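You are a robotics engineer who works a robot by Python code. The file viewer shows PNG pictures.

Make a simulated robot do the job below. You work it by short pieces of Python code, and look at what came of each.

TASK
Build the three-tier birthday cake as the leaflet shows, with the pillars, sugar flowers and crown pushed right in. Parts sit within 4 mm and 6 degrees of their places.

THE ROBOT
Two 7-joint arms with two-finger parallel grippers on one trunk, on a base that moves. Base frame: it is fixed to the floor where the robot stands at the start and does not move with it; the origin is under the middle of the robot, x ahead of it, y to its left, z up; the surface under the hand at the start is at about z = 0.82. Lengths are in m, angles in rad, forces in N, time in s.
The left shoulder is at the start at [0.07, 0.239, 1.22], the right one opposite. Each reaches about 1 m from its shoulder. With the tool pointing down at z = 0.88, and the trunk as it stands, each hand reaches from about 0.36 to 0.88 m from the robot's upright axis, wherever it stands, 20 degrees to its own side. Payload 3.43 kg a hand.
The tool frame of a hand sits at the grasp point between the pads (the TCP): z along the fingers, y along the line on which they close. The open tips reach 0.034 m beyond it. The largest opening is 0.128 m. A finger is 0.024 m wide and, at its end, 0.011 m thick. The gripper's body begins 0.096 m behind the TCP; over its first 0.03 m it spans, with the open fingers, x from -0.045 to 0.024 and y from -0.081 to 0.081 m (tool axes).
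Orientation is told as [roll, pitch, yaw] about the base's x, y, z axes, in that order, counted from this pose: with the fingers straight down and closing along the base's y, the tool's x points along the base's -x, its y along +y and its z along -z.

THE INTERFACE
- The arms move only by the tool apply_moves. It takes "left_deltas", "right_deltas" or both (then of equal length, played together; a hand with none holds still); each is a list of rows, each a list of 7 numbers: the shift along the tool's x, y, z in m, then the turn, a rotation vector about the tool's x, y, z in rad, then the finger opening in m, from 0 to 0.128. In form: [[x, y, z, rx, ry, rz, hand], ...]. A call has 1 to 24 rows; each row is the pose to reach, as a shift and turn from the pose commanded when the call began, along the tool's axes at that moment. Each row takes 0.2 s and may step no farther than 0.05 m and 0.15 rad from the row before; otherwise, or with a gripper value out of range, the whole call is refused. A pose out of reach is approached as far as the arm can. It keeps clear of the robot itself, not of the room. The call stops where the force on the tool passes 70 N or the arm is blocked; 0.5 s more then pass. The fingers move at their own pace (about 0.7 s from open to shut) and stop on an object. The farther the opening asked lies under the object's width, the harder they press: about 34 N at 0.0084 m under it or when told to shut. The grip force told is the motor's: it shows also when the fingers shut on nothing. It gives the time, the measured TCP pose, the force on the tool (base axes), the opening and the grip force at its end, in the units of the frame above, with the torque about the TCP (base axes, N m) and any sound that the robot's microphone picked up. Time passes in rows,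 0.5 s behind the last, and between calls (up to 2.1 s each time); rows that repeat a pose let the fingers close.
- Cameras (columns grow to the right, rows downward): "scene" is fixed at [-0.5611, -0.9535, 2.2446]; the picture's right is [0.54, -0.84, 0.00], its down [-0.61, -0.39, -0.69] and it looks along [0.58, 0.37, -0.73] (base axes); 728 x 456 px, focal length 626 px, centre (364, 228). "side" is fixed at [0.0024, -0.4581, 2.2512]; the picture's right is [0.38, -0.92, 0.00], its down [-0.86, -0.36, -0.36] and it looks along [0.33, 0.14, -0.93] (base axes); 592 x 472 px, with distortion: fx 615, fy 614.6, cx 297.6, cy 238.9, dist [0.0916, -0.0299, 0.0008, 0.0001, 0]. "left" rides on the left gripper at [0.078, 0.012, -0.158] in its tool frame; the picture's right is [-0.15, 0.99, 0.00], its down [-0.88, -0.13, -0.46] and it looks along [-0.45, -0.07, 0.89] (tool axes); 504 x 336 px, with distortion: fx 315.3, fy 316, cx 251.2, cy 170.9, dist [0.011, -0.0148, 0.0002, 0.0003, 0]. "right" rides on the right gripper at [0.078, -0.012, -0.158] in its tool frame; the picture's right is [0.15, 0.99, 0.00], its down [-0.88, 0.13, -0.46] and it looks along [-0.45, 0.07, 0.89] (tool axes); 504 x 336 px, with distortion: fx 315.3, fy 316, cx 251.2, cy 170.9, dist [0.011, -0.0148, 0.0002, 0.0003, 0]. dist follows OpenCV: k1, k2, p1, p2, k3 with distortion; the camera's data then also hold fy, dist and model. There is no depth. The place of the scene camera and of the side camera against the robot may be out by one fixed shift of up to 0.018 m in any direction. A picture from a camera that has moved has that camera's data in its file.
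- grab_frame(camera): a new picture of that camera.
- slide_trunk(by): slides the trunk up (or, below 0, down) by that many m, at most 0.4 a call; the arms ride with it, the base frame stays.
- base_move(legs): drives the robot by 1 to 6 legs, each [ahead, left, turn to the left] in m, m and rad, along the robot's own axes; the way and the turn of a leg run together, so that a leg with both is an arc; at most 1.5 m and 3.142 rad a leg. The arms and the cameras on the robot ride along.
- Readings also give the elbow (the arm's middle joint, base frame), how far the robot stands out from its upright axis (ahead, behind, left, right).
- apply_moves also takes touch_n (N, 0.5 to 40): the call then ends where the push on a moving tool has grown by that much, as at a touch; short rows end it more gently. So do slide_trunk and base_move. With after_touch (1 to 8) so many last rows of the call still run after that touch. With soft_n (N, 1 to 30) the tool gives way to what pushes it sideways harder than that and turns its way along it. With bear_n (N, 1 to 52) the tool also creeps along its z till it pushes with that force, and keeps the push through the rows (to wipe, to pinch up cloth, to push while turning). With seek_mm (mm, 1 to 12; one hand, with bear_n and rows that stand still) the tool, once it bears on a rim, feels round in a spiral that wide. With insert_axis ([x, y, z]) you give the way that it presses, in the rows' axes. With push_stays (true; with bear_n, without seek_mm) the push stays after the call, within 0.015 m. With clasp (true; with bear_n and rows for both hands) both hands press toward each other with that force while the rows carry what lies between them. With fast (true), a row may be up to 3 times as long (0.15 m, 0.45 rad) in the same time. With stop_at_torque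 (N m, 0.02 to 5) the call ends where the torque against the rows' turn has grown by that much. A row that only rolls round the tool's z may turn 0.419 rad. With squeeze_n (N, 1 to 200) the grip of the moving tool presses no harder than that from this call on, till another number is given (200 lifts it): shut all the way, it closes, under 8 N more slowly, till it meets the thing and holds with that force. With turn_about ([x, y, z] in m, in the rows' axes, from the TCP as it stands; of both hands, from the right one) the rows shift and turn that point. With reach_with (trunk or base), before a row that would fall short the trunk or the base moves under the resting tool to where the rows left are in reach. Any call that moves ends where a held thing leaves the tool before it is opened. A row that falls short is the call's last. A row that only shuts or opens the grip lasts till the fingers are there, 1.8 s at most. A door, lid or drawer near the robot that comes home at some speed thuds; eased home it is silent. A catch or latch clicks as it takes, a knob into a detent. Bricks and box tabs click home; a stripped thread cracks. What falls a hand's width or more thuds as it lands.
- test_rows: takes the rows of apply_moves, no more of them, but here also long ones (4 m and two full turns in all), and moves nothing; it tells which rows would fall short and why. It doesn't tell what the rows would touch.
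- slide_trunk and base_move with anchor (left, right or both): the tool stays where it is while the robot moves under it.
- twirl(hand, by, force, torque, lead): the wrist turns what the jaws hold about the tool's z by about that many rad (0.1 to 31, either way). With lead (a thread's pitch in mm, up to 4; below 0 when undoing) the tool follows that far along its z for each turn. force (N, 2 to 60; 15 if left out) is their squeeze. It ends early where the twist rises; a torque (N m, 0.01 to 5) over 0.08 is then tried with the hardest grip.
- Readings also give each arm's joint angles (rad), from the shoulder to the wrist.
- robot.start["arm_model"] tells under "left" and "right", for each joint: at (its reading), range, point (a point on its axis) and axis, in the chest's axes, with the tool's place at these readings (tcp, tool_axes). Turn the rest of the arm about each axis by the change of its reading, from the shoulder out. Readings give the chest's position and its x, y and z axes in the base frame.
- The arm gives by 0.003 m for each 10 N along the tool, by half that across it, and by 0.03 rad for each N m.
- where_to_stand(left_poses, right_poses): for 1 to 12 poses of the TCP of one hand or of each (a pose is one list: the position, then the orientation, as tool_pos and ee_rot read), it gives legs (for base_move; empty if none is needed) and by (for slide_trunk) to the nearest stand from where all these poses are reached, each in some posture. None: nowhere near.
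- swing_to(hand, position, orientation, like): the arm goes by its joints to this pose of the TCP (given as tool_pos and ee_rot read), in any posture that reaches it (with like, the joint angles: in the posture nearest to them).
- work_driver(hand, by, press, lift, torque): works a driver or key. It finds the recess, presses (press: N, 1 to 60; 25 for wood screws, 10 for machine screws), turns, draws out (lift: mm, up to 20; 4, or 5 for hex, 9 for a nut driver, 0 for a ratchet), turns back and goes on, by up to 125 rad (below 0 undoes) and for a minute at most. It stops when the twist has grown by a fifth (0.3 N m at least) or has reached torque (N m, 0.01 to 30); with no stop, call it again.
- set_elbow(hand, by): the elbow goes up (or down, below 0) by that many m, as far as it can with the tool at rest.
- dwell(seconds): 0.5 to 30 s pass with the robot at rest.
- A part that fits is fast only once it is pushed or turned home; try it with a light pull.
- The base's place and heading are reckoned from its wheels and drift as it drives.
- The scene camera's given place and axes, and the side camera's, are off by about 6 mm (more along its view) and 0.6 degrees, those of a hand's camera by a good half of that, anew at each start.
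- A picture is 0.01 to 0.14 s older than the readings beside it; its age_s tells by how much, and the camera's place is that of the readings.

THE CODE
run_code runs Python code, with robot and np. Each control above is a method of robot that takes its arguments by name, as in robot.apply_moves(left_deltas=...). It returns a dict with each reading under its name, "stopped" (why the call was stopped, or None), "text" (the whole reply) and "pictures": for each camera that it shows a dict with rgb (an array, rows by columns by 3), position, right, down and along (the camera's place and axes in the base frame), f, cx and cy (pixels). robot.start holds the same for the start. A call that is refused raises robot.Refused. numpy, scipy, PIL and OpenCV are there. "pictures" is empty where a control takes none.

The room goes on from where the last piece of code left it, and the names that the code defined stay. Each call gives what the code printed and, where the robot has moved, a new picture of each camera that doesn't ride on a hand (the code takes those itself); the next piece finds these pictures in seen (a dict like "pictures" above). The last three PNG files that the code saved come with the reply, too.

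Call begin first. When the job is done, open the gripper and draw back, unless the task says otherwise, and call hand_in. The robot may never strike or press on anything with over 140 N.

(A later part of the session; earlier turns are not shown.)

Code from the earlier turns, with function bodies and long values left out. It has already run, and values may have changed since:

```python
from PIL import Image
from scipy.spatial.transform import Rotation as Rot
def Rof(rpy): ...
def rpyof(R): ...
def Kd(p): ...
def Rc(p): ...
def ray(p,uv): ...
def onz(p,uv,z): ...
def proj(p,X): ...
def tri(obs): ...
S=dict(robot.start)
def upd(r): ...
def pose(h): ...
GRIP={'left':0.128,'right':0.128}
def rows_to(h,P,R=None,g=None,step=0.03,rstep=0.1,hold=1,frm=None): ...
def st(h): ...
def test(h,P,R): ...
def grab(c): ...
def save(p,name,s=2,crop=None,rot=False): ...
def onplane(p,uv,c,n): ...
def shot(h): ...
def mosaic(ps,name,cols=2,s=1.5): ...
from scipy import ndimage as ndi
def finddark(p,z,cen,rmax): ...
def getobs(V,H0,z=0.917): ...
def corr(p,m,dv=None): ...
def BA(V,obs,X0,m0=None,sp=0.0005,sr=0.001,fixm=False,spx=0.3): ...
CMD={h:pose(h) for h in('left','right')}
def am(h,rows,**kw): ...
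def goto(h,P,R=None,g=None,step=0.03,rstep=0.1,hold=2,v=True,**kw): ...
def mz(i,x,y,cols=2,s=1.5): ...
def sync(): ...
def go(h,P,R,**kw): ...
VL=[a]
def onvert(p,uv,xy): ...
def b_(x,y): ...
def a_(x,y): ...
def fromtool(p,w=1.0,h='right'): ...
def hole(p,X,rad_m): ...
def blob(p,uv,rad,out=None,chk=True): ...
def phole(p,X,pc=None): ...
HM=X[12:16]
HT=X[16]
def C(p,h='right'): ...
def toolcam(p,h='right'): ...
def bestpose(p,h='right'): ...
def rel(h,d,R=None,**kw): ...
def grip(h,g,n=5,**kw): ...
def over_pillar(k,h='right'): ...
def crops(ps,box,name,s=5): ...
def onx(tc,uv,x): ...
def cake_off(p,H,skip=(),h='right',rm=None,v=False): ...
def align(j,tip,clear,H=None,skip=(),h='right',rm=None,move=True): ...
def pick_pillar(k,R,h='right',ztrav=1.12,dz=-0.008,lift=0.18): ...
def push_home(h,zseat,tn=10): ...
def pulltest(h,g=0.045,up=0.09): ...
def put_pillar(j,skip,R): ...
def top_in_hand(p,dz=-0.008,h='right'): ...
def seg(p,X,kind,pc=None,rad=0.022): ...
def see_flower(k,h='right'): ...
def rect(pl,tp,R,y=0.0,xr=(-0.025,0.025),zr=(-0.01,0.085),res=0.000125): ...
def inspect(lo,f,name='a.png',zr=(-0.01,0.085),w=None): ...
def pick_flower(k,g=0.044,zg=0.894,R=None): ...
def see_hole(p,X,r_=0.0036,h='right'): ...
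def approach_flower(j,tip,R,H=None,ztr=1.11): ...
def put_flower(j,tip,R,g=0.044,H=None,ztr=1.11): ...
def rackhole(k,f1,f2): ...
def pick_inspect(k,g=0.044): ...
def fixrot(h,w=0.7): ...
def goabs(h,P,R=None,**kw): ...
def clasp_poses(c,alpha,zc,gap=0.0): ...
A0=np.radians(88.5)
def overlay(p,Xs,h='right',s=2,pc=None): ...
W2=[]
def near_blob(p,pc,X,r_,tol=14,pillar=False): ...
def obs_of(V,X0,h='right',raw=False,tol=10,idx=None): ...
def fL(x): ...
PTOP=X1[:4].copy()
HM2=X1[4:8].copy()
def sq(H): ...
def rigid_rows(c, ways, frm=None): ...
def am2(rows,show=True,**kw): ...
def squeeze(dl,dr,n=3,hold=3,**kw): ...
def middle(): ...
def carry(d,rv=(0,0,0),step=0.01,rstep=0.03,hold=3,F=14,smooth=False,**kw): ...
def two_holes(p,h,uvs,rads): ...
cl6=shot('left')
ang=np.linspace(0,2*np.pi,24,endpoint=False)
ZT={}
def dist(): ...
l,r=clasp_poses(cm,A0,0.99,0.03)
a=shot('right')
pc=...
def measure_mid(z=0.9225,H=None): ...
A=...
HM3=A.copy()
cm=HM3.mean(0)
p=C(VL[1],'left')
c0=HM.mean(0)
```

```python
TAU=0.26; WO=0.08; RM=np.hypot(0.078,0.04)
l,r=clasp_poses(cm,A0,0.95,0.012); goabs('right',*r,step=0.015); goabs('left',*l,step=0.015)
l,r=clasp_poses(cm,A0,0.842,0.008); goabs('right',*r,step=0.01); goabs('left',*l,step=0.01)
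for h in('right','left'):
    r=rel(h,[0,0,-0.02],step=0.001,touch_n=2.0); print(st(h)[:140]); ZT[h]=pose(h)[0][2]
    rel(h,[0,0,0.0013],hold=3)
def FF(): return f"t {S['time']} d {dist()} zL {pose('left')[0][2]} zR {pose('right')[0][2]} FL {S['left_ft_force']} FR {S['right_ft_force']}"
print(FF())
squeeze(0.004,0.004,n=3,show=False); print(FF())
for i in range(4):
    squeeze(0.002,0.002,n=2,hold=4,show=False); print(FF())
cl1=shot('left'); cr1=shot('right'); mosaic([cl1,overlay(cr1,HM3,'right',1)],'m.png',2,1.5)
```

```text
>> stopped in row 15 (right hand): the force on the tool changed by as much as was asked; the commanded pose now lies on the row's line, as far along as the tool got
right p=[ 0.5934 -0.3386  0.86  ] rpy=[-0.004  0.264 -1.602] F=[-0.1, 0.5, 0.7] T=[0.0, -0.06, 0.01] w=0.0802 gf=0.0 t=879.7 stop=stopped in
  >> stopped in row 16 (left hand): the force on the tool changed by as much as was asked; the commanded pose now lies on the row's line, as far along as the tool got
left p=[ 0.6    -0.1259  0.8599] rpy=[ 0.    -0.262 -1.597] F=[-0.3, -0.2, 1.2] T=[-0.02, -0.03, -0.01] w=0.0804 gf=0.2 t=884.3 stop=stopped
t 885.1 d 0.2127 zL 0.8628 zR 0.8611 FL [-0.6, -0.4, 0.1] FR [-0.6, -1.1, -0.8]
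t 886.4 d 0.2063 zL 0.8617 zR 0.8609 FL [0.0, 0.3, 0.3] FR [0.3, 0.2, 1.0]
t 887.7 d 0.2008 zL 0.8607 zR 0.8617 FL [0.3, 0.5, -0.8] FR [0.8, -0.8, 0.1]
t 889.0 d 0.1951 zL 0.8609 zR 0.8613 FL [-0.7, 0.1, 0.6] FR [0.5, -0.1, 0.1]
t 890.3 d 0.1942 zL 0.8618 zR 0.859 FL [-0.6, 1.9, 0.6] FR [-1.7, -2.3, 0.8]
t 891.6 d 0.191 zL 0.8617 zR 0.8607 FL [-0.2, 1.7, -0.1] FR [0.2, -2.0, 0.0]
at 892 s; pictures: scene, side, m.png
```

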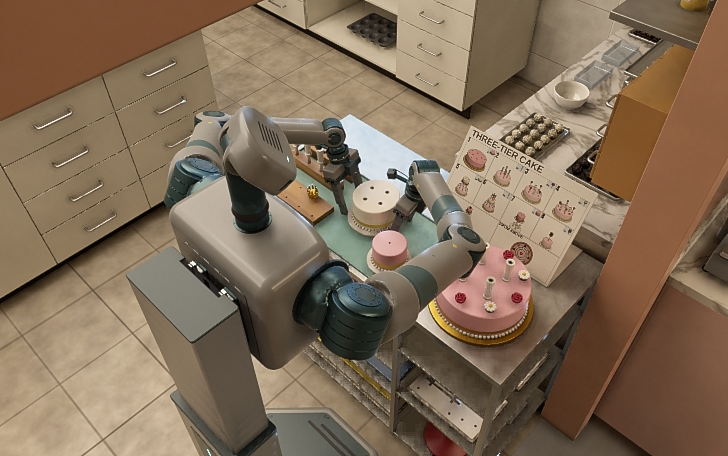

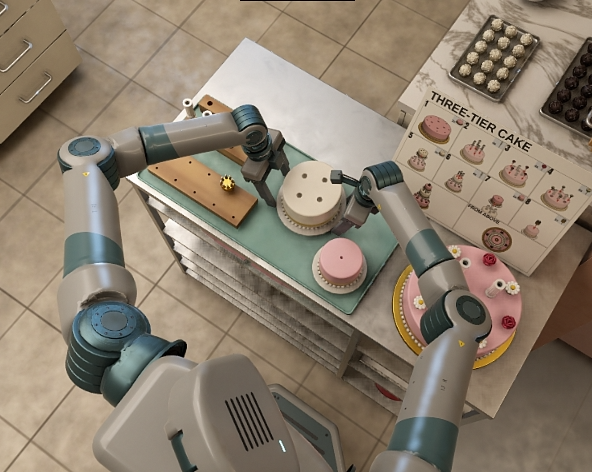

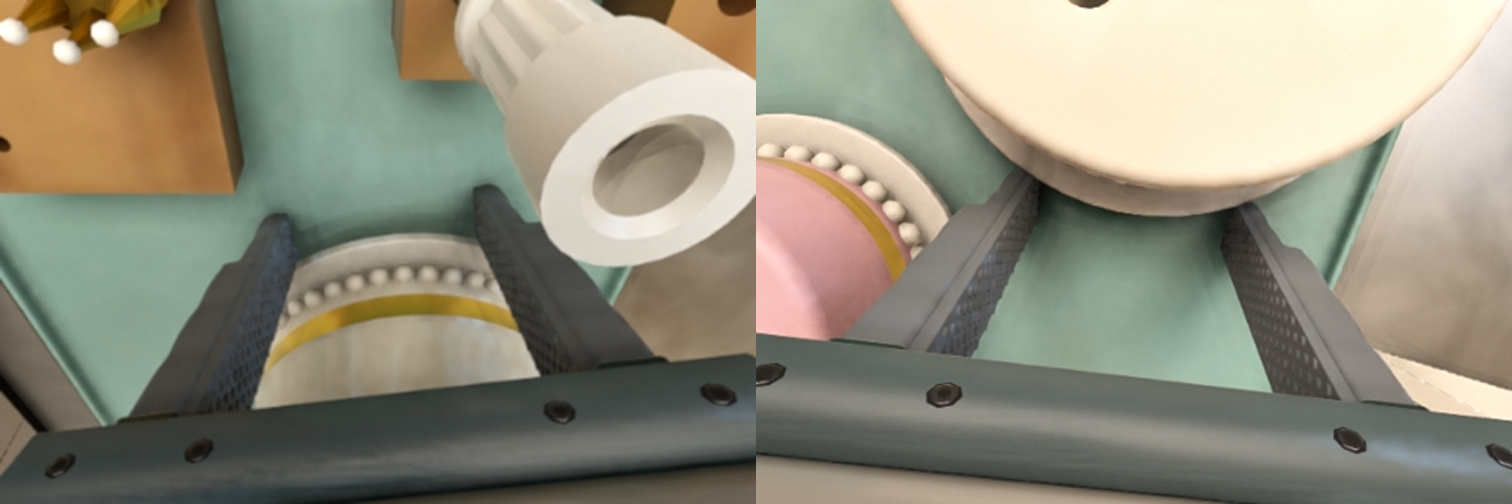

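```python
for i in range(3):
    squeeze(0.002,0.002,n=2,hold=4,show=False); upd(robot.dwell(seconds=1.5)); print(FF())
upd(robot.dwell(seconds=3)); print(FF())
def rimv(p):
    g=p['rgb'].astype(float)[140:175,258:274].mean(1); d=np.gradient(ndi.gaussian_filter1d(g[:,0]-g[:,1],0.7)); i=d.argmax(); a,b,c=d[i-1:i+2]; return round(140+i+0.5*(a-c)/(a-2*b+c),2)
def both(d,rv=(0,0,0),c=None,step=0.01,rstep=0.03,hold=3,smooth=False,**kw):
    d=np.array(d,float); rv=np.array(rv,float); n=int(max(1,np.ceil(np.linalg.norm(d)/step),np.ceil(np.linalg.norm(rv)/rstep)))
    fr=np.arange(1,n+1)/n
    if smooth: fr=0.5-0.5*np.cos(np.pi*fr)
    fr=list(fr)+[1]*hold; assert len(fr)<=24
    if c is None: c=0.5*(CMD['left'][0]+CMD['left'][1]@[-0.012,0,0.03]+CMD['right'][0]+CMD['right'][1]@[0.012,0,0.03])
    return am2(rigid_rows(c,[(d*f,rv*f) for f in fr]),show=False,**kw)
cl2=shot('left'); cr2=shot('right'); print(rimv(cl1),rimv(cl2))
for i in range(3):
    both([0,0,0.0015],step=0.0008,hold=5); print(FF(),rimv(grab('left')))
cl3=shot('left'); cr3=shot('right'); mosaic([cl2,cr2,cl3,cr3],'m.png')
```

```text
t 894.4 d 0.1864 zL 0.8619 zR 0.8618 FL [-1.0, 1.6, -0.5] FR [0.1, -3.0, -0.8]
t 897.2 d 0.1829 zL 0.8623 zR 0.8623 FL [-0.3, 1.8, -0.9] FR [0.2, -4.6, 0.0]
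t 900.2 d 0.1808 zL 0.8619 zR 0.8613 FL [-0.3, 3.4, 0.9] FR [0.6, -3.7, -1.4]
t 903.2 d 0.18 zL 0.8619 zR 0.8614 FL [-1.0, 2.5, 0.5] FR [-0.3, -2.5, 0.3]
155.32 156.14
t 904.7 d 0.18 zL 0.8628 zR 0.8618 FL [-0.8, 3.4, -2.6] FR [-1.4, -4.7, -0.2] 154.75
t 906.2 d 0.1804 zL 0.8643 zR 0.8634 FL [-1.3, 3.7, -1.1] FR [-0.2, -4.1, -2.6] 154.68
t 907.7 d 0.179 zL 0.8656 zR 0.8645 FL [-0.6, 5.0, -0.1] FR [-1.5, -6.2, -1.4] 152.19
at 908 s; pictures: scene, side, m.png
```

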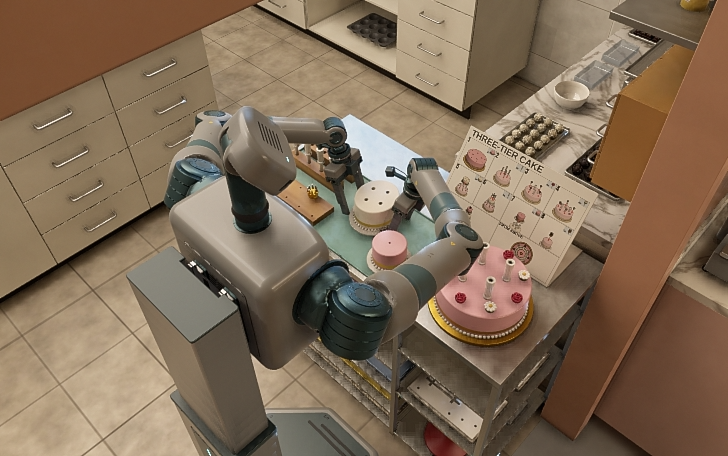

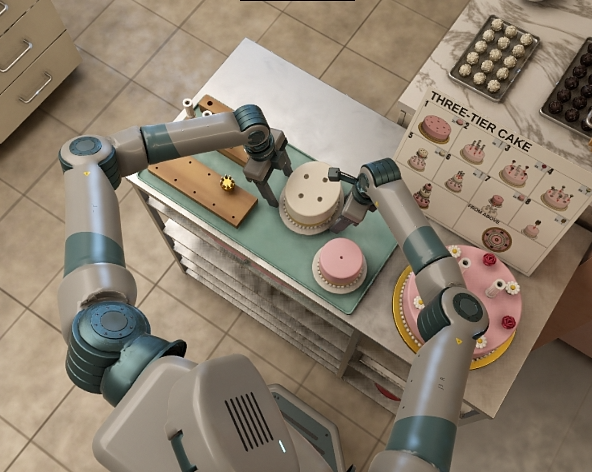

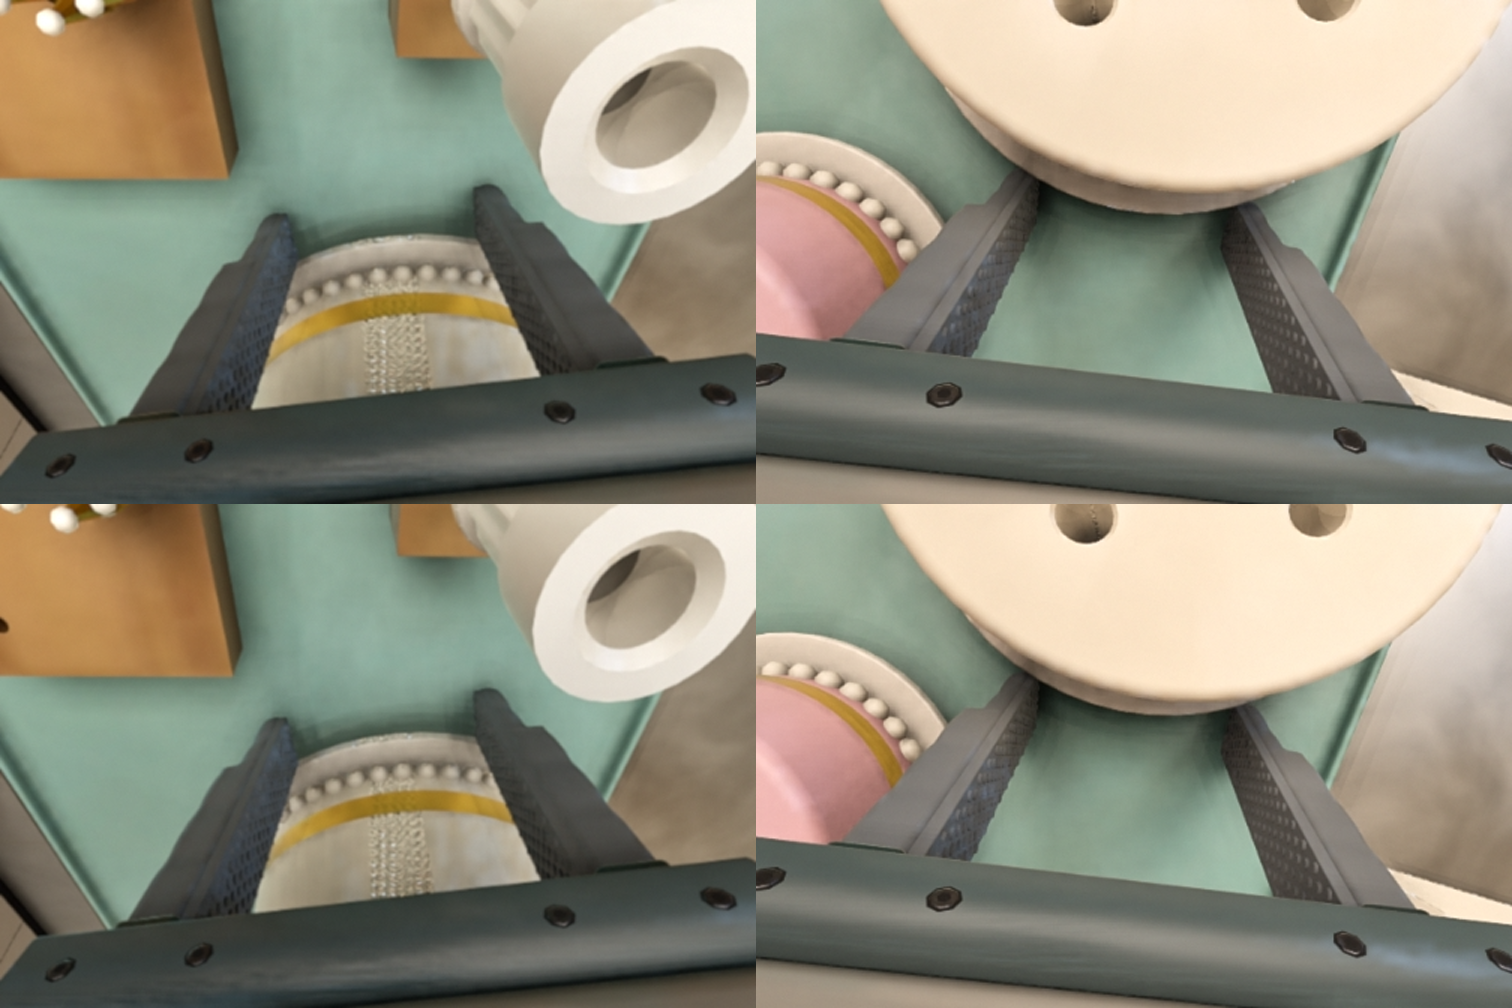

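```python
for i in range(3):
    squeeze(-0.005,-0.005,n=3,hold=2,show=False); print(FF())
both([0,0,0.13],step=0.015)
goabs('left',[0.58,0.02,1.12])
goabs('right',[0.59,-0.285,1.02],Rof([0,0.25,-1.6]),hold=3); upd(robot.dwell(seconds=3)); A=measure_mid(H=HM3); HM3=A.copy(); cm=A.mean(0)
goabs('right',[0.50,-0.36,1.05],Rof([0,0.15,-1.0]),hold=3); a=shot('right'); pc=C(a); uv=near_blob(a,pc,HT+[0.002,0.003,0],0.0035,12); print('top tier',onz(pc,uv,0.909)); save(a,'a.png',2)
AM=robot.start['arm_model']
def fk(h,q,S_=None):
    S_=S if S_ is None else S_
    M=AM[h]; T=np.eye(4); pts=[]
    for i in range(7):
        ax=np.array(M['axis'][i]); ax/=np.linalg.norm(ax); pt=np.array(M['point'][i]); pts.append(T[:3,:3]@pt+T[:3,3])
        Q=Rot.from_rotvec(ax*(q[i]-M['at'][i])).as_matrix(); Ti=np.eye(4); Ti[:3,:3]=Q; Ti[:3,3]=pt-Q@pt; T=T@Ti
    Cx=np.array(S_['chest axes']); Cx=Cx if CHT else Cx.T; c=np.array(S_['chest position'])
    p=T[:3,:3]@np.array(M['tcp'])+T[:3,3]; R=T[:3,:3]@np.array(M['tool_axes']).T
    return c+Cx@p,Cx@R,np.array(pts)@Cx.T+c
for CHT in(True,False):
    print(CHT,[np.round(fk(h,S[h+'_joint angles'])[0]-pose(h)[0],4) for h in('left','right')])
```

```text
t 908.8 d 0.1868 zL 0.867 zR 0.8655 FL [1.1, 0.6, 0.7] FR [-0.8, -0.8, -0.2]
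t 910.1 d 0.1994 zL 0.8658 zR 0.8659 FL [-1.0, 0.2, 0.1] FR [-0.6, -0.8, -1.3]
t 911.4 d 0.2078 zL 0.8664 zR 0.8652 FL [0.3, -1.2, -0.1] FR [-0.3, -0.1, -0.4]
920.3 [0.05208, 0.0504, 0.05225, 0.05058] (array([ 0.5953, -0.2322,  0.9225]), np.float64(54.99739997544098), np.float64(0.036296982136294106))
top tier [ 0.4616 -0.3609  0.909 ]
True [array([-0.1979,  0.2282,  0.0098]), array([-0.0403,  0.2269,  0.0078])]
False [array([-0.0043,  0.0024,  0.0032]), array([-0.0033,  0.0018,  0.0027])]
at 922 s; pictures: scene, side, a.png
```

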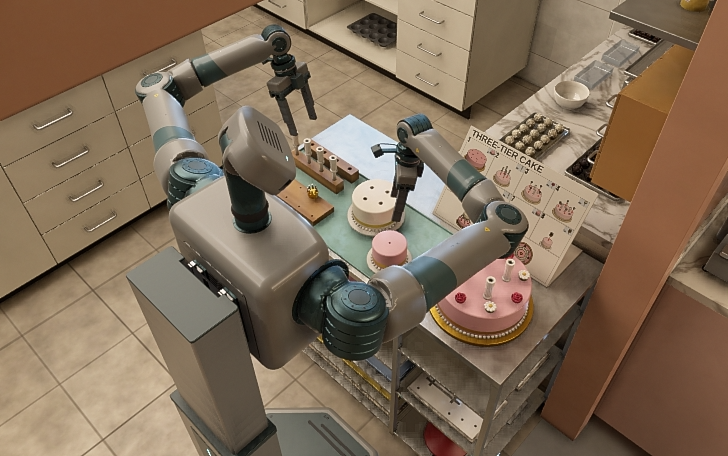

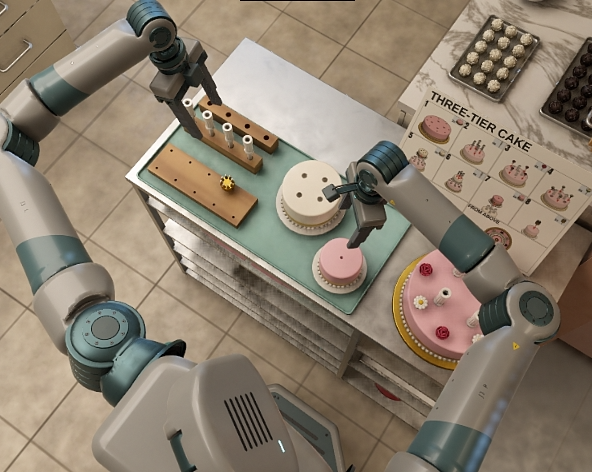

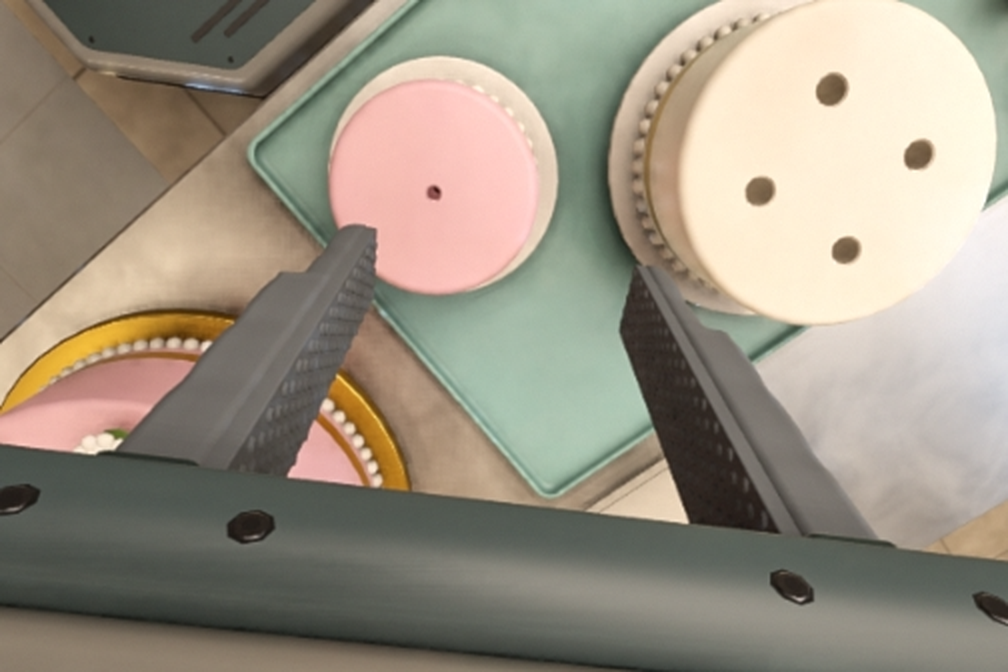

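```python
CHT=False
def Rsp(psi,th):
    z=np.array([np.cos(th)*np.cos(psi),np.cos(th)*np.sin(psi),-np.sin(th)]); x=np.array([-np.sin(psi),np.cos(psi),0]); return np.c_[x,np.cross(z,x),z]
def sp_pose(c,psi,th,r,zpad,w=0.128):
    # pad-side tip corner of the lower finger at distance r before centre c, at height zpad
    R=Rsp(psi,th); tip=np.r_[c[0]-r*np.cos(psi),c[1]-r*np.sin(psi),zpad]; return tip-R@[0,-w/2,0.034],R
def testpath(h,poses):
    p0,Rr=CMD[h]; rows=[[float(x) for x in np.r_[Rr.T@(P-p0),Rot.from_matrix(Rr.T@R).as_rotvec(),0.128]] for P,R in poses]
    return robot.test_rows(**{h+'_deltas':rows})['text']
PSI=np.radians(3); PS1=PSI-np.radians(22.3); cbn=PTOP.mean(0); d_=np.radians
path=[(np.array([0.56,-0.10,1.14]),Rsp(d_(-25),d_(55))),sp_pose(cm,PSI,d_(30),0.11,0.98),sp_pose(cm,PSI,d_(30),0.11,0.835),sp_pose(cm,PSI,d_(11),0.085,0.835),sp_pose(cm,PSI,d_(11),-0.028,0.835),sp_pose(cm,PSI,0,-0.028,0.90),sp_pose(cm,PSI,0,-0.028,1.04),sp_pose(cbn,PS1,0,-0.028,1.04),sp_pose(cbn,PS1,0,-0.028,0.985),sp_pose(cbn,PS1,0,0.11,0.985)]
goabs('right',[0.50,-0.62,1.15],Rof([0,0,-1.0]))
print(testpath('left',path))
print(robot.where_to_stand(left_poses=[[float(x) for x in np.r_[P,rpyof(R)]] for P,R in path])['text'])
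print(S['left_joint angles'],S['chest position'])
```

```text
left hand would fall short: row 2, 3 (row 2: joint 4 at its end (1 is at the shoulder); short by 0.083 m and 0.314 rad; another posture of the arm reaches the last pose; with reach_with the robot looks for a place from which the rows are in reach)
legs: []
by: 0.0
[1.26, 1.25, -1.096, 1.663, 1.707, -1.613, -0.986] [-0.0644, -0.3416, 1.3278]
at 925 s; pictures: scene, side
```

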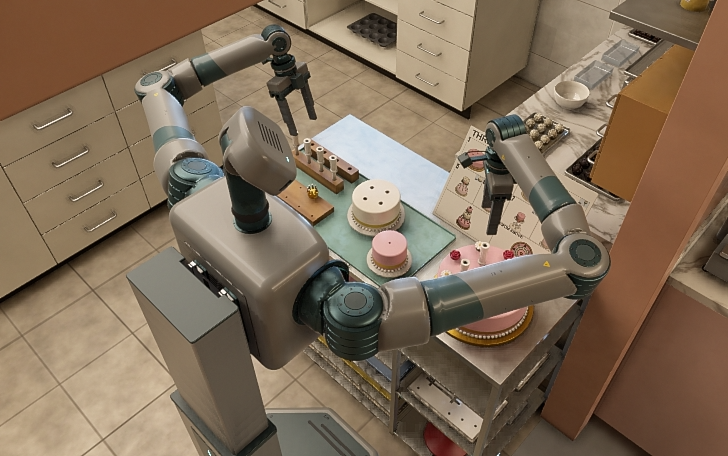

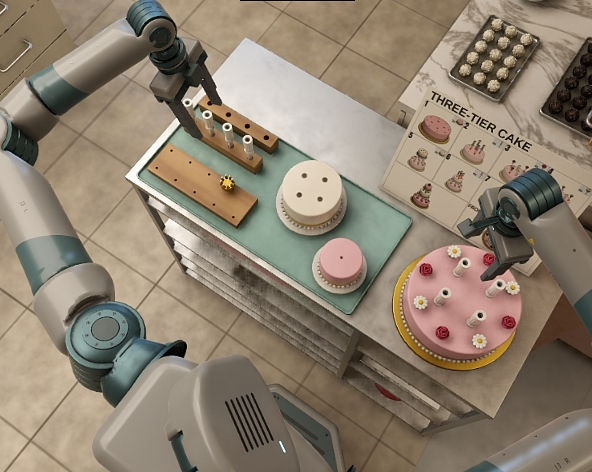

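```python
upd(robot.slide_trunk(by=0.10)); sync()
path[0]=(np.array([0.54,-0.14,1.12]),Rsp(d_(-25),d_(55))); path[1]=sp_pose(cm,PSI,d_(30),0.11,0.94)
print(testpath('left',path)); print(S['trunk travel left (down, up)'])
```

```text
every row is in reach
[-0.907, 0.033]
at 927 s; pictures: scene, side
```

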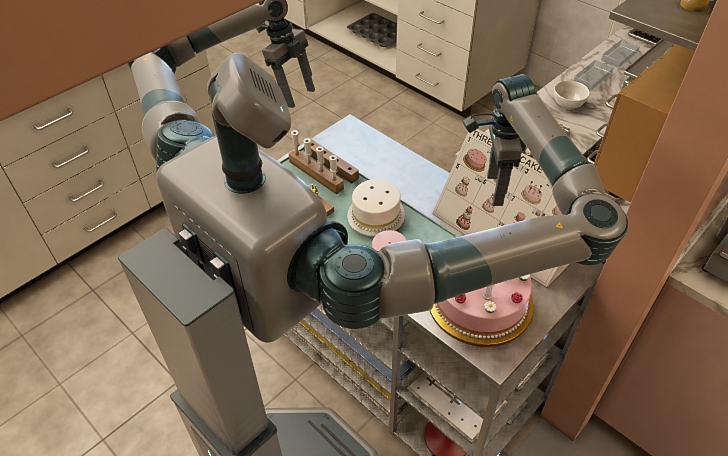

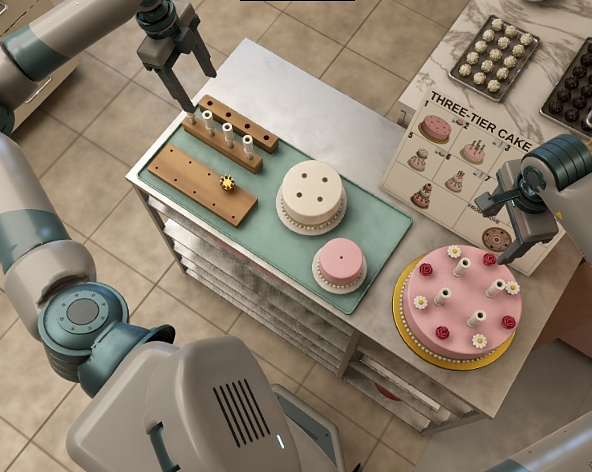

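```python
goabs('left',*path[0],g=0.128); goabs('left',*path[1]); goabs('left',*sp_pose(cm,PSI,d_(30),0.112,0.865),step=0.012)
print(st('left'),S['left_joint angles'],S['left_elbow'])
a=shot('left'); 
def rimpts(c,z,r=0.092): return np.c_[c[0]+r*np.cos(ang),c[1]+r*np.sin(ang),np.full(24,z)]
Image.fromarray(overlay(a,np.r_[rimpts(cm,0.84),HM3],'left',3)).save('a.png')
```

```text
left p=[ 0.4856 -0.2366  0.9365] rpy=[ 1.049 -0.001 -1.524] F=[0.3, -0.2, 0.6] T=[-0.02, 0.01, -0.03] w=0.1277 gf=0.1 t=933.5 stop=None [0.48, 0.688, -1.421, 2.066, -0.476, -1.559, 0.113] [0.2606, 0.0835, 1.1178]
at 934 s; pictures: scene, side, a.png
```

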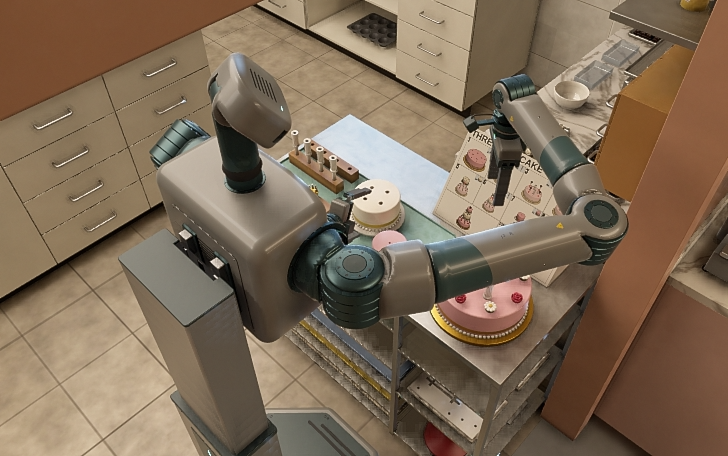

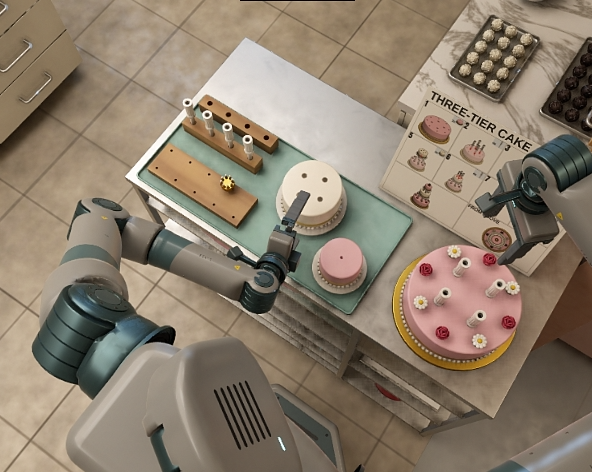

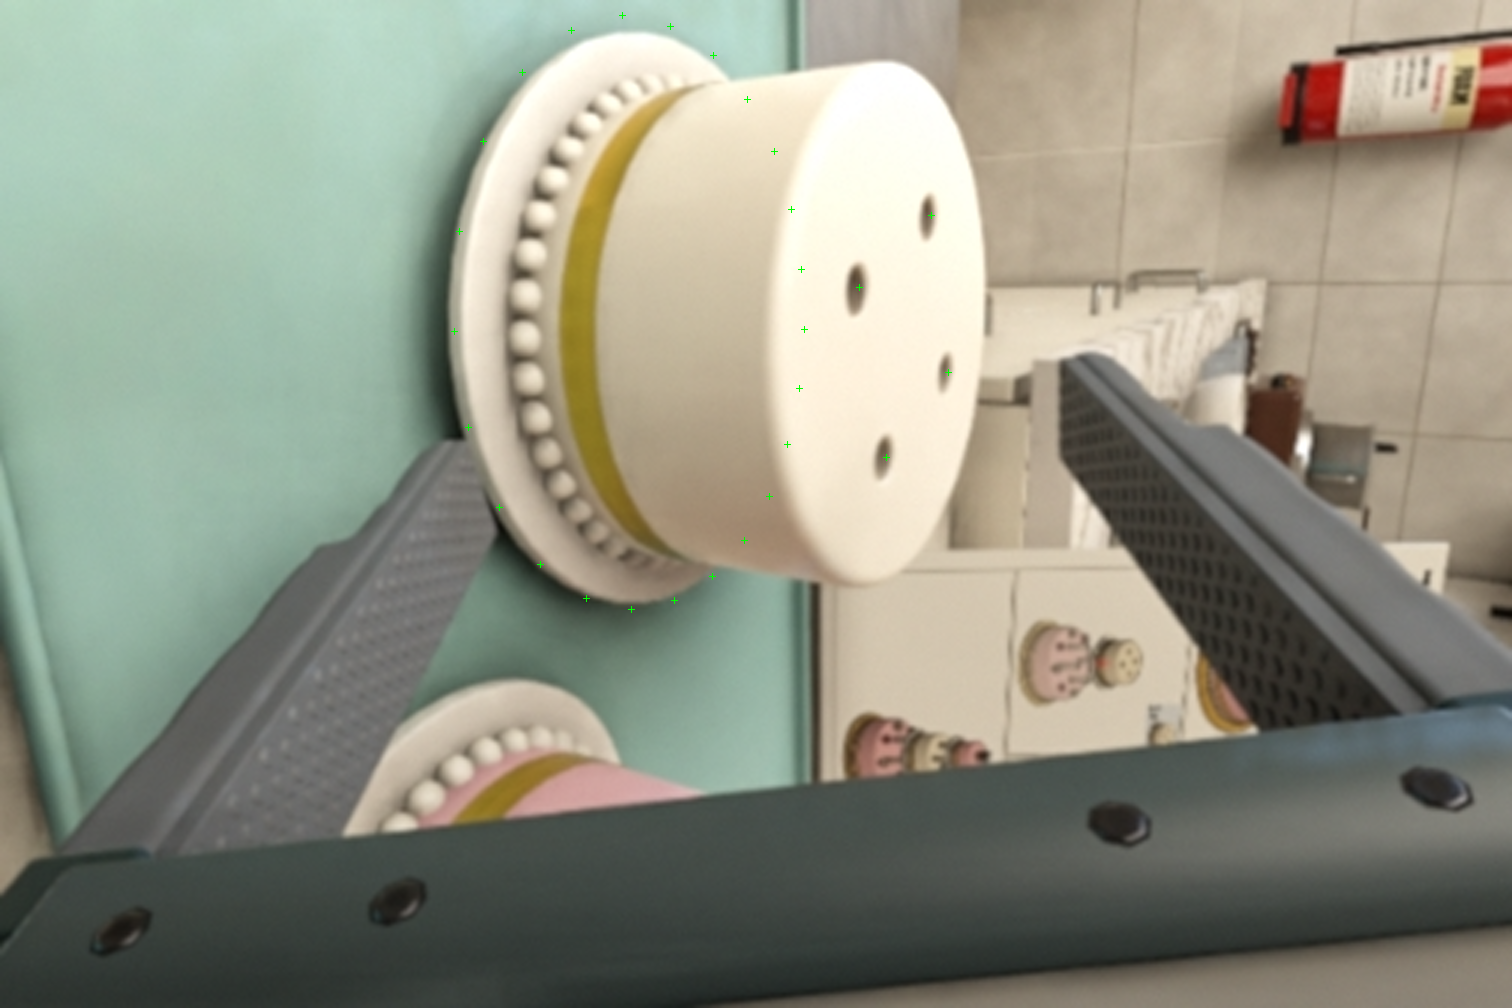

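```python
def tip_now(h='left',w=None):
    p,R=pose(h); w=S[h+'_width'] if w is None else w; return p+R@[0,-w/2,0.034]
for th in(30,18,12):
    goabs('left',*sp_pose(cm,PSI,d_(th),0.104,0.846),step=0.008,rstep=0.05)
    r=rel('left',[0,0,-0.02],step=0.001,touch_n=2.0); rel('left',[0,0,-0.0015],hold=1); upd(robot.dwell(seconds=0.8))
    F=np.array(S['left_ft_force']);T=np.array(S['left_torque']); p,R=bestpose(shot('left'),'left')
    print(th,'pad tip z',(p+R@[0,-0.064,0.034])[2],F,T,'lever ahead of TCP',-T[1]/F[2],'tip ahead',(R@[0,-0.064,0.034])[0])
    rel('left',[0,0,0.012],step=0.006)
```

```text
>> stopped in row 15 (left hand): the force on the tool changed by as much as was asked; the commanded pose now lies on the row's line, as far along as the tool got
30 pad tip z 0.8339414812280633 [-1.5  0.8  3.6] [ 0.05  0.1  -0.02] lever ahead of TCP -0.02777777777777778 tip ahead -0.002890986188891105
  >> stopped in row 14 (left hand): the force on the tool changed by as much as was asked; the commanded pose now lies on the row's line, as far along as the tool got
18 pad tip z 0.8347059060359625 [-1.5  0.2  6. ] [0.   0.08 0.  ] lever ahead of TCP -0.013333333333333334 tip ahead 0.012460112833387564
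  >> stopped in row 14 (left hand): the force on the tool changed by as much as was asked; the commanded pose now lies on the row's line, as far along as the tool got
12 pad tip z 0.8344768032462002 [-0.8 -1.3  5.5] [-0.04 -0.03 -0.03] lever ahead of TCP 0.005454545454545454 tip ahead 0.02015409038354345
at 955 s; pictures: scene, side
```

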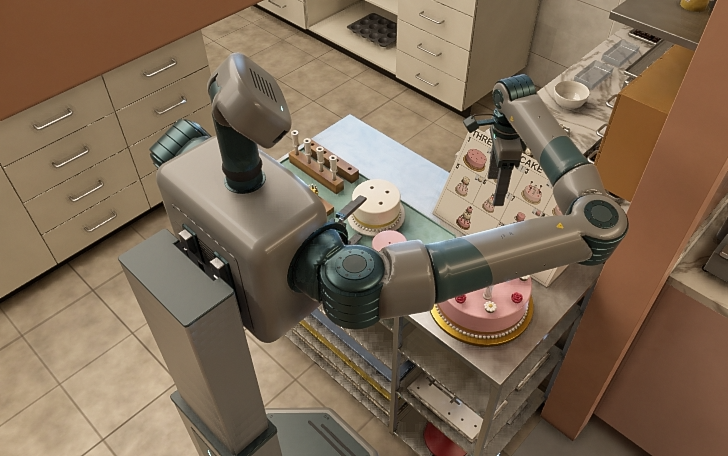

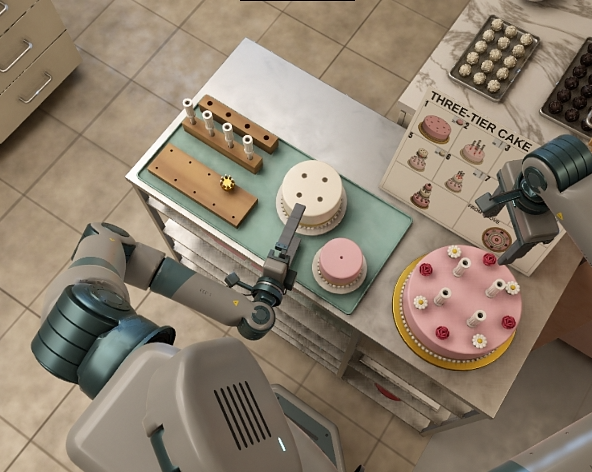

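```python
goabs('right',[0.63,-0.33,1.13],Rof([0,0.35,-1.6]),g=0.128)
def tier_pose(p,Href,h='right',tol=12,tilt=False,ret=False):
    pc=C(p,h); uv=[near_blob(p,pc,X,0.007,tol) for X in Href]; ok=[i for i in range(4) if uv[i] is not None]
    return np.array([onz(pc,uv[i],Href[i,2]) if i in ok else [np.nan]*3 for i in range(4)])
A0_=tier_pose(shot('right'),HM3); print(A0_-HM3)
goabs('left',*sp_pose(cm,PSI,d_(20),0.100,0.843),step=0.008,rstep=0.05)
r=rel('left',[0,0,-0.015],step=0.001,touch_n=1.8); print(st('left')[:130],tip_now())
ef=np.array([np.cos(PSI),np.sin(PSI),0])
def rep():
    A=tier_pose(shot('right'),HM3); t=tip_now()
    print('r',round(float((cm-t)@ef),4),'z',round(t[2],4),'F',S['left_ft_force'],'T',S['left_torque'],'tier mm',np.round(np.nanmean(A-A0_,0)*1000,1)[:2])
for i in range(5):
    r=rel('left',ef*0.004,step=0.001,hold=3); rep()
    if S['left_ft_force'][0]<-4: break
mosaic([shot('left'),shot('right')],'m.png')
```

```text
[[ 0.0005 -0.0007  0.    ]
 [ 0.0002 -0.0007  0.    ]
 [ 0.0003 -0.0006  0.    ]
 [ 0.0005 -0.0004  0.    ]]
  >> stopped in row 10 (left hand): the force on the tool changed by as much as was asked; the commanded pose now lies on the row's line, as far along as the tool got
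left p=[ 0.4852 -0.2368  0.9067] rpy=[ 1.224  0.006 -1.52 ] F=[0.1, 1.0, 0.8] T=[0.0, 0.03, 0.01] w=0.1275 gf=0.2 t=961.9 stop=sto [ 0.4955 -0.2358  0.8352]
r 0.0964 z 0.8342 F [0.2, 0.7, -0.8] T [-0.01, 0.02, -0.01] tier mm [-0.1 -0.2]
r 0.0917 z 0.8362 F [0.3, 0.2, 1.2] T [-0.01, 0.0, 0.01] tier mm [-0.  -0.1]
r 0.0881 z 0.834 F [0.4, 0.2, 0.1] T [0.02, 0.01, 0.01] tier mm [-0.1 -0.1]
r 0.0873 z 0.8342 F [-4.5, -0.1, 1.3] T [0.02, 0.32, -0.06] tier mm [-0.1 -0.2]
at 969 s; pictures: scene, side, m.png
```

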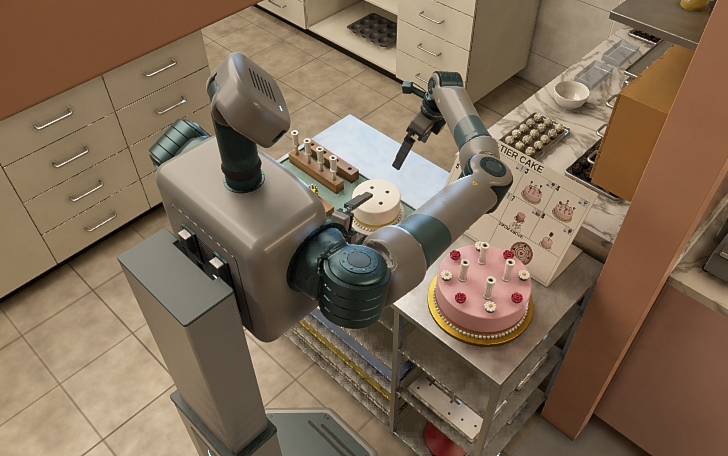

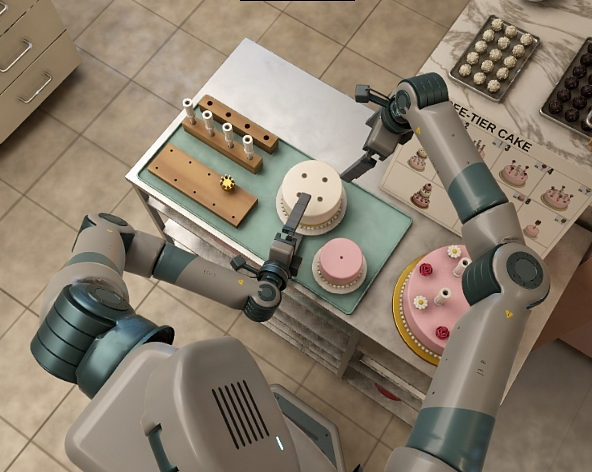

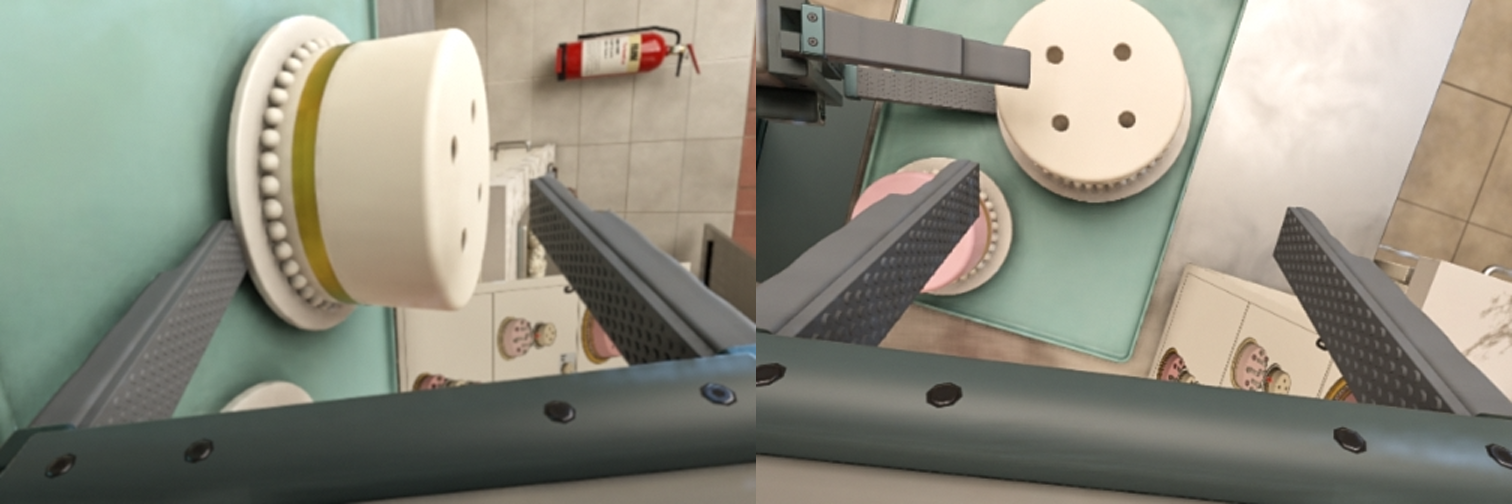

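```python
def pivot(h,dth,d=(0,0,0),pt=(0,-0.064,0.034),rstep=0.03,step=0.003,hold=2,**kw):
    # pitch the lifter up by dth (flatter) about tool point pt
    p0,R=CMD[h]; c=p0+R@np.array(pt); d=np.array(d,float); n=int(max(1,np.ceil(abs(dth)/rstep),np.ceil(np.linalg.norm(d)/step))); rows=[]
    for i in list(range(1,n+1))+[n]*hold:
        rv=-R[:,0]*dth*i/n; Q=Rot.from_rotvec(rv).as_matrix(); p=c+d*i/n+Q@(p0-c); rows.append(list(R.T@(p-p0))+list(R.T@rv)+[GRIP[h]])
    return am(h,rows,**kw)
def slope(h='left'): return round(float(np.degrees(-np.arcsin(pose(h)[1][2,2]))),1)
rel('left',-ef*0.002)
pivot('left',d_(8),[0,0,0.0007]); print(slope()); rep()
for i in range(6):
    r=rel('left',ef*0.005,step=0.0017,hold=3); rep()
    if S['left_ft_force'][0]<-8: break
mosaic([shot('left'),shot('right')],'m.png')
```

```text
12.1
r 0.0866 z 0.8362 F [-0.1, 1.1, -0.8] T [0.09, -0.01, -0.01] tier mm [ 0.1 -0.2]
r 0.0834 z 0.835 F [-4.2, 0.0, 0.9] T [0.07, 0.23, -0.03] tier mm [ 1.  -0.1]
r 0.0766 z 0.8358 F [-1.7, 0.0, -2.9] T [0.03, 0.14, 0.0] tier mm [3.  0.2]
r 0.0733 z 0.8349 F [-3.7, -1.0, -0.6] T [0.01, 0.22, -0.05] tier mm [3.5 0.3]
r 0.0672 z 0.8355 F [-1.5, 0.4, -2.9] T [0.02, 0.11, -0.02] tier mm [4.9 0.6]
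r 0.0615 z 0.8351 F [-1.4, -0.3, -2.5] T [-0.02, 0.08, 0.0] tier mm [5.9 0.8]
r 0.0591 z 0.835 F [-5.9, 0.0, 2.0] T [0.07, 0.35, -0.03] tier mm [6.6 1. ]
at 979 s; pictures: scene, side, m.png
```

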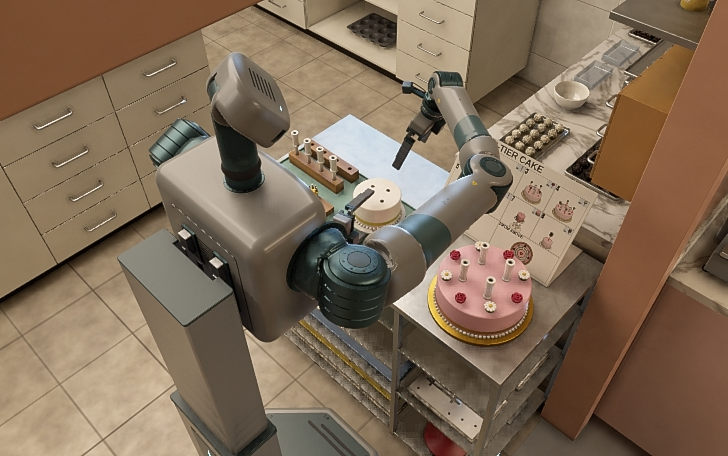

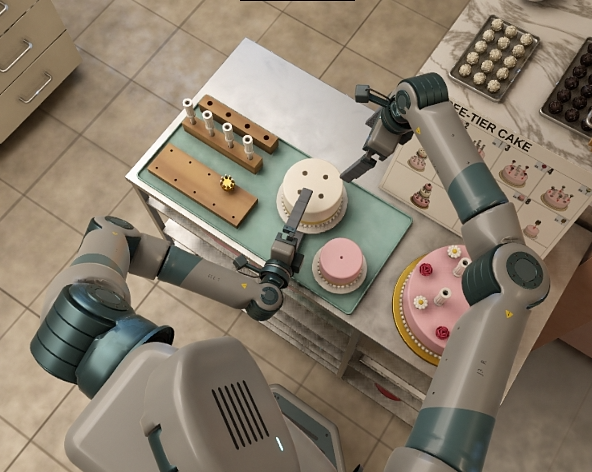

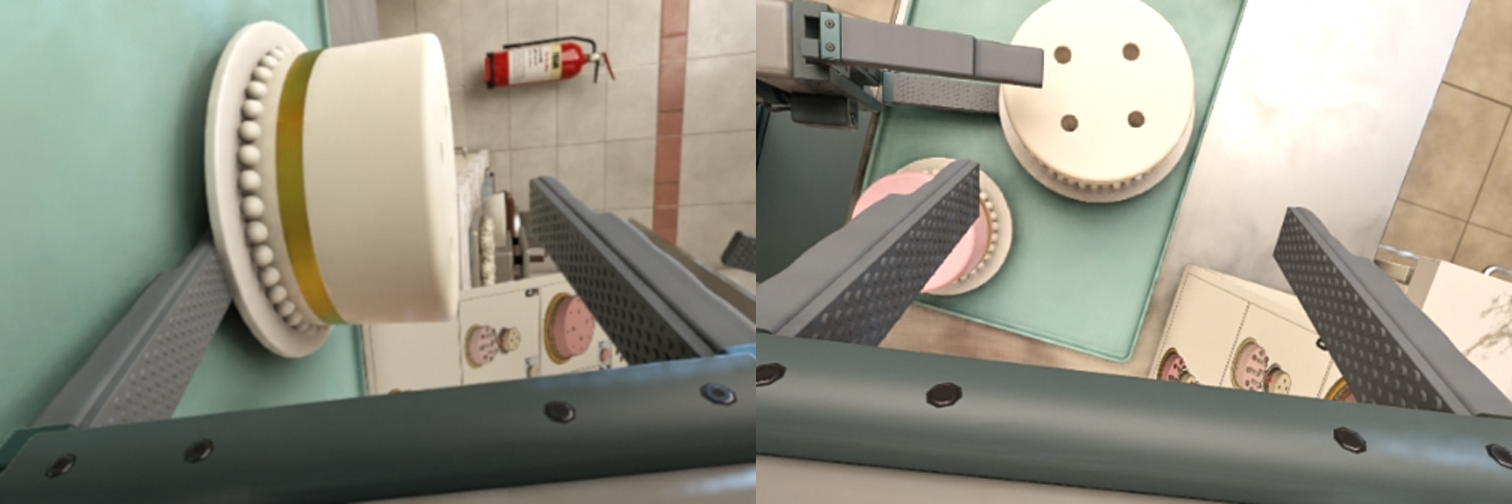

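```python
def rep():
    p=shot('right'); pc=C(p); t=tip_now()
    uv=[near_blob(p,pc,X,0.007,8) for X in HCUR]
    for i,u in enumerate(uv):
        if u is not None: HCUR[i]=onz(pc,u,HCUR[i,2])
    ok=[i for i in range(4) if uv[i] is not None]
    print('r',round(float((cm-t)@ef),4),'z',round(t[2],4),'sl',slope(),'F',S['left_ft_force'],'T',S['left_torque'],'top shift',np.round((HCUR-A0_)[ok].mean(0)*1000,1)[:2] if ok else None,len(ok))
HCUR=HM3+[0.007,0.001,0]
pivot('left',d_(2),[0,0,0.0015]); rep()
for i in range(7):
    r=rel('left',ef*0.007,step=0.0018,hold=3); rep()
    if S['left_ft_force'][0]<-7: break
mosaic([shot('left'),shot('right')],'m.png')
```

```text
r 0.0563 z 0.837 sl 10.0 F [0.0, -0.2, -2.8] T [0.05, -0.06, 0.01] top shift [7.4 1.2] 4
r 0.0493 z 0.8373 sl 10.0 F [-1.2, 0.1, -2.5] T [0.01, 0.07, -0.01] top shift [8.2 1.1] 4
r 0.0418 z 0.8355 sl 10.0 F [-0.7, 0.0, -1.9] T [0.02, 0.05, -0.01] top shift [9.5 1. ] 3
r 0.0357 z 0.8366 sl 10.0 F [-2.0, 0.3, -2.1] T [-0.03, 0.04, 0.01] top shift [10.7  1.3] 3
r 0.0294 z 0.8364 sl 10.0 F [-1.7, -1.0, -1.7] T [0.02, -0.01, 0.01] top shift [11.3  1.4] 3
r 0.02 z 0.8376 sl 10.0 F [-1.3, -0.5, -1.8] T [-0.08, -0.03, 0.0] top shift [13.4  1.8] 3
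r 0.0134 z 0.836 sl 9.9 F [-0.7, -0.9, -1.8] T [-0.09, -0.06, 0.07] top shift [13.9  2. ] 3
r 0.0065 z 0.8369 sl 9.9 F [-1.4, 0.7, -2.0] T [-0.02, -0.07, 0.03] top shift [14.3  2. ] 4
at 991 s; pictures: scene, side, m.png
```

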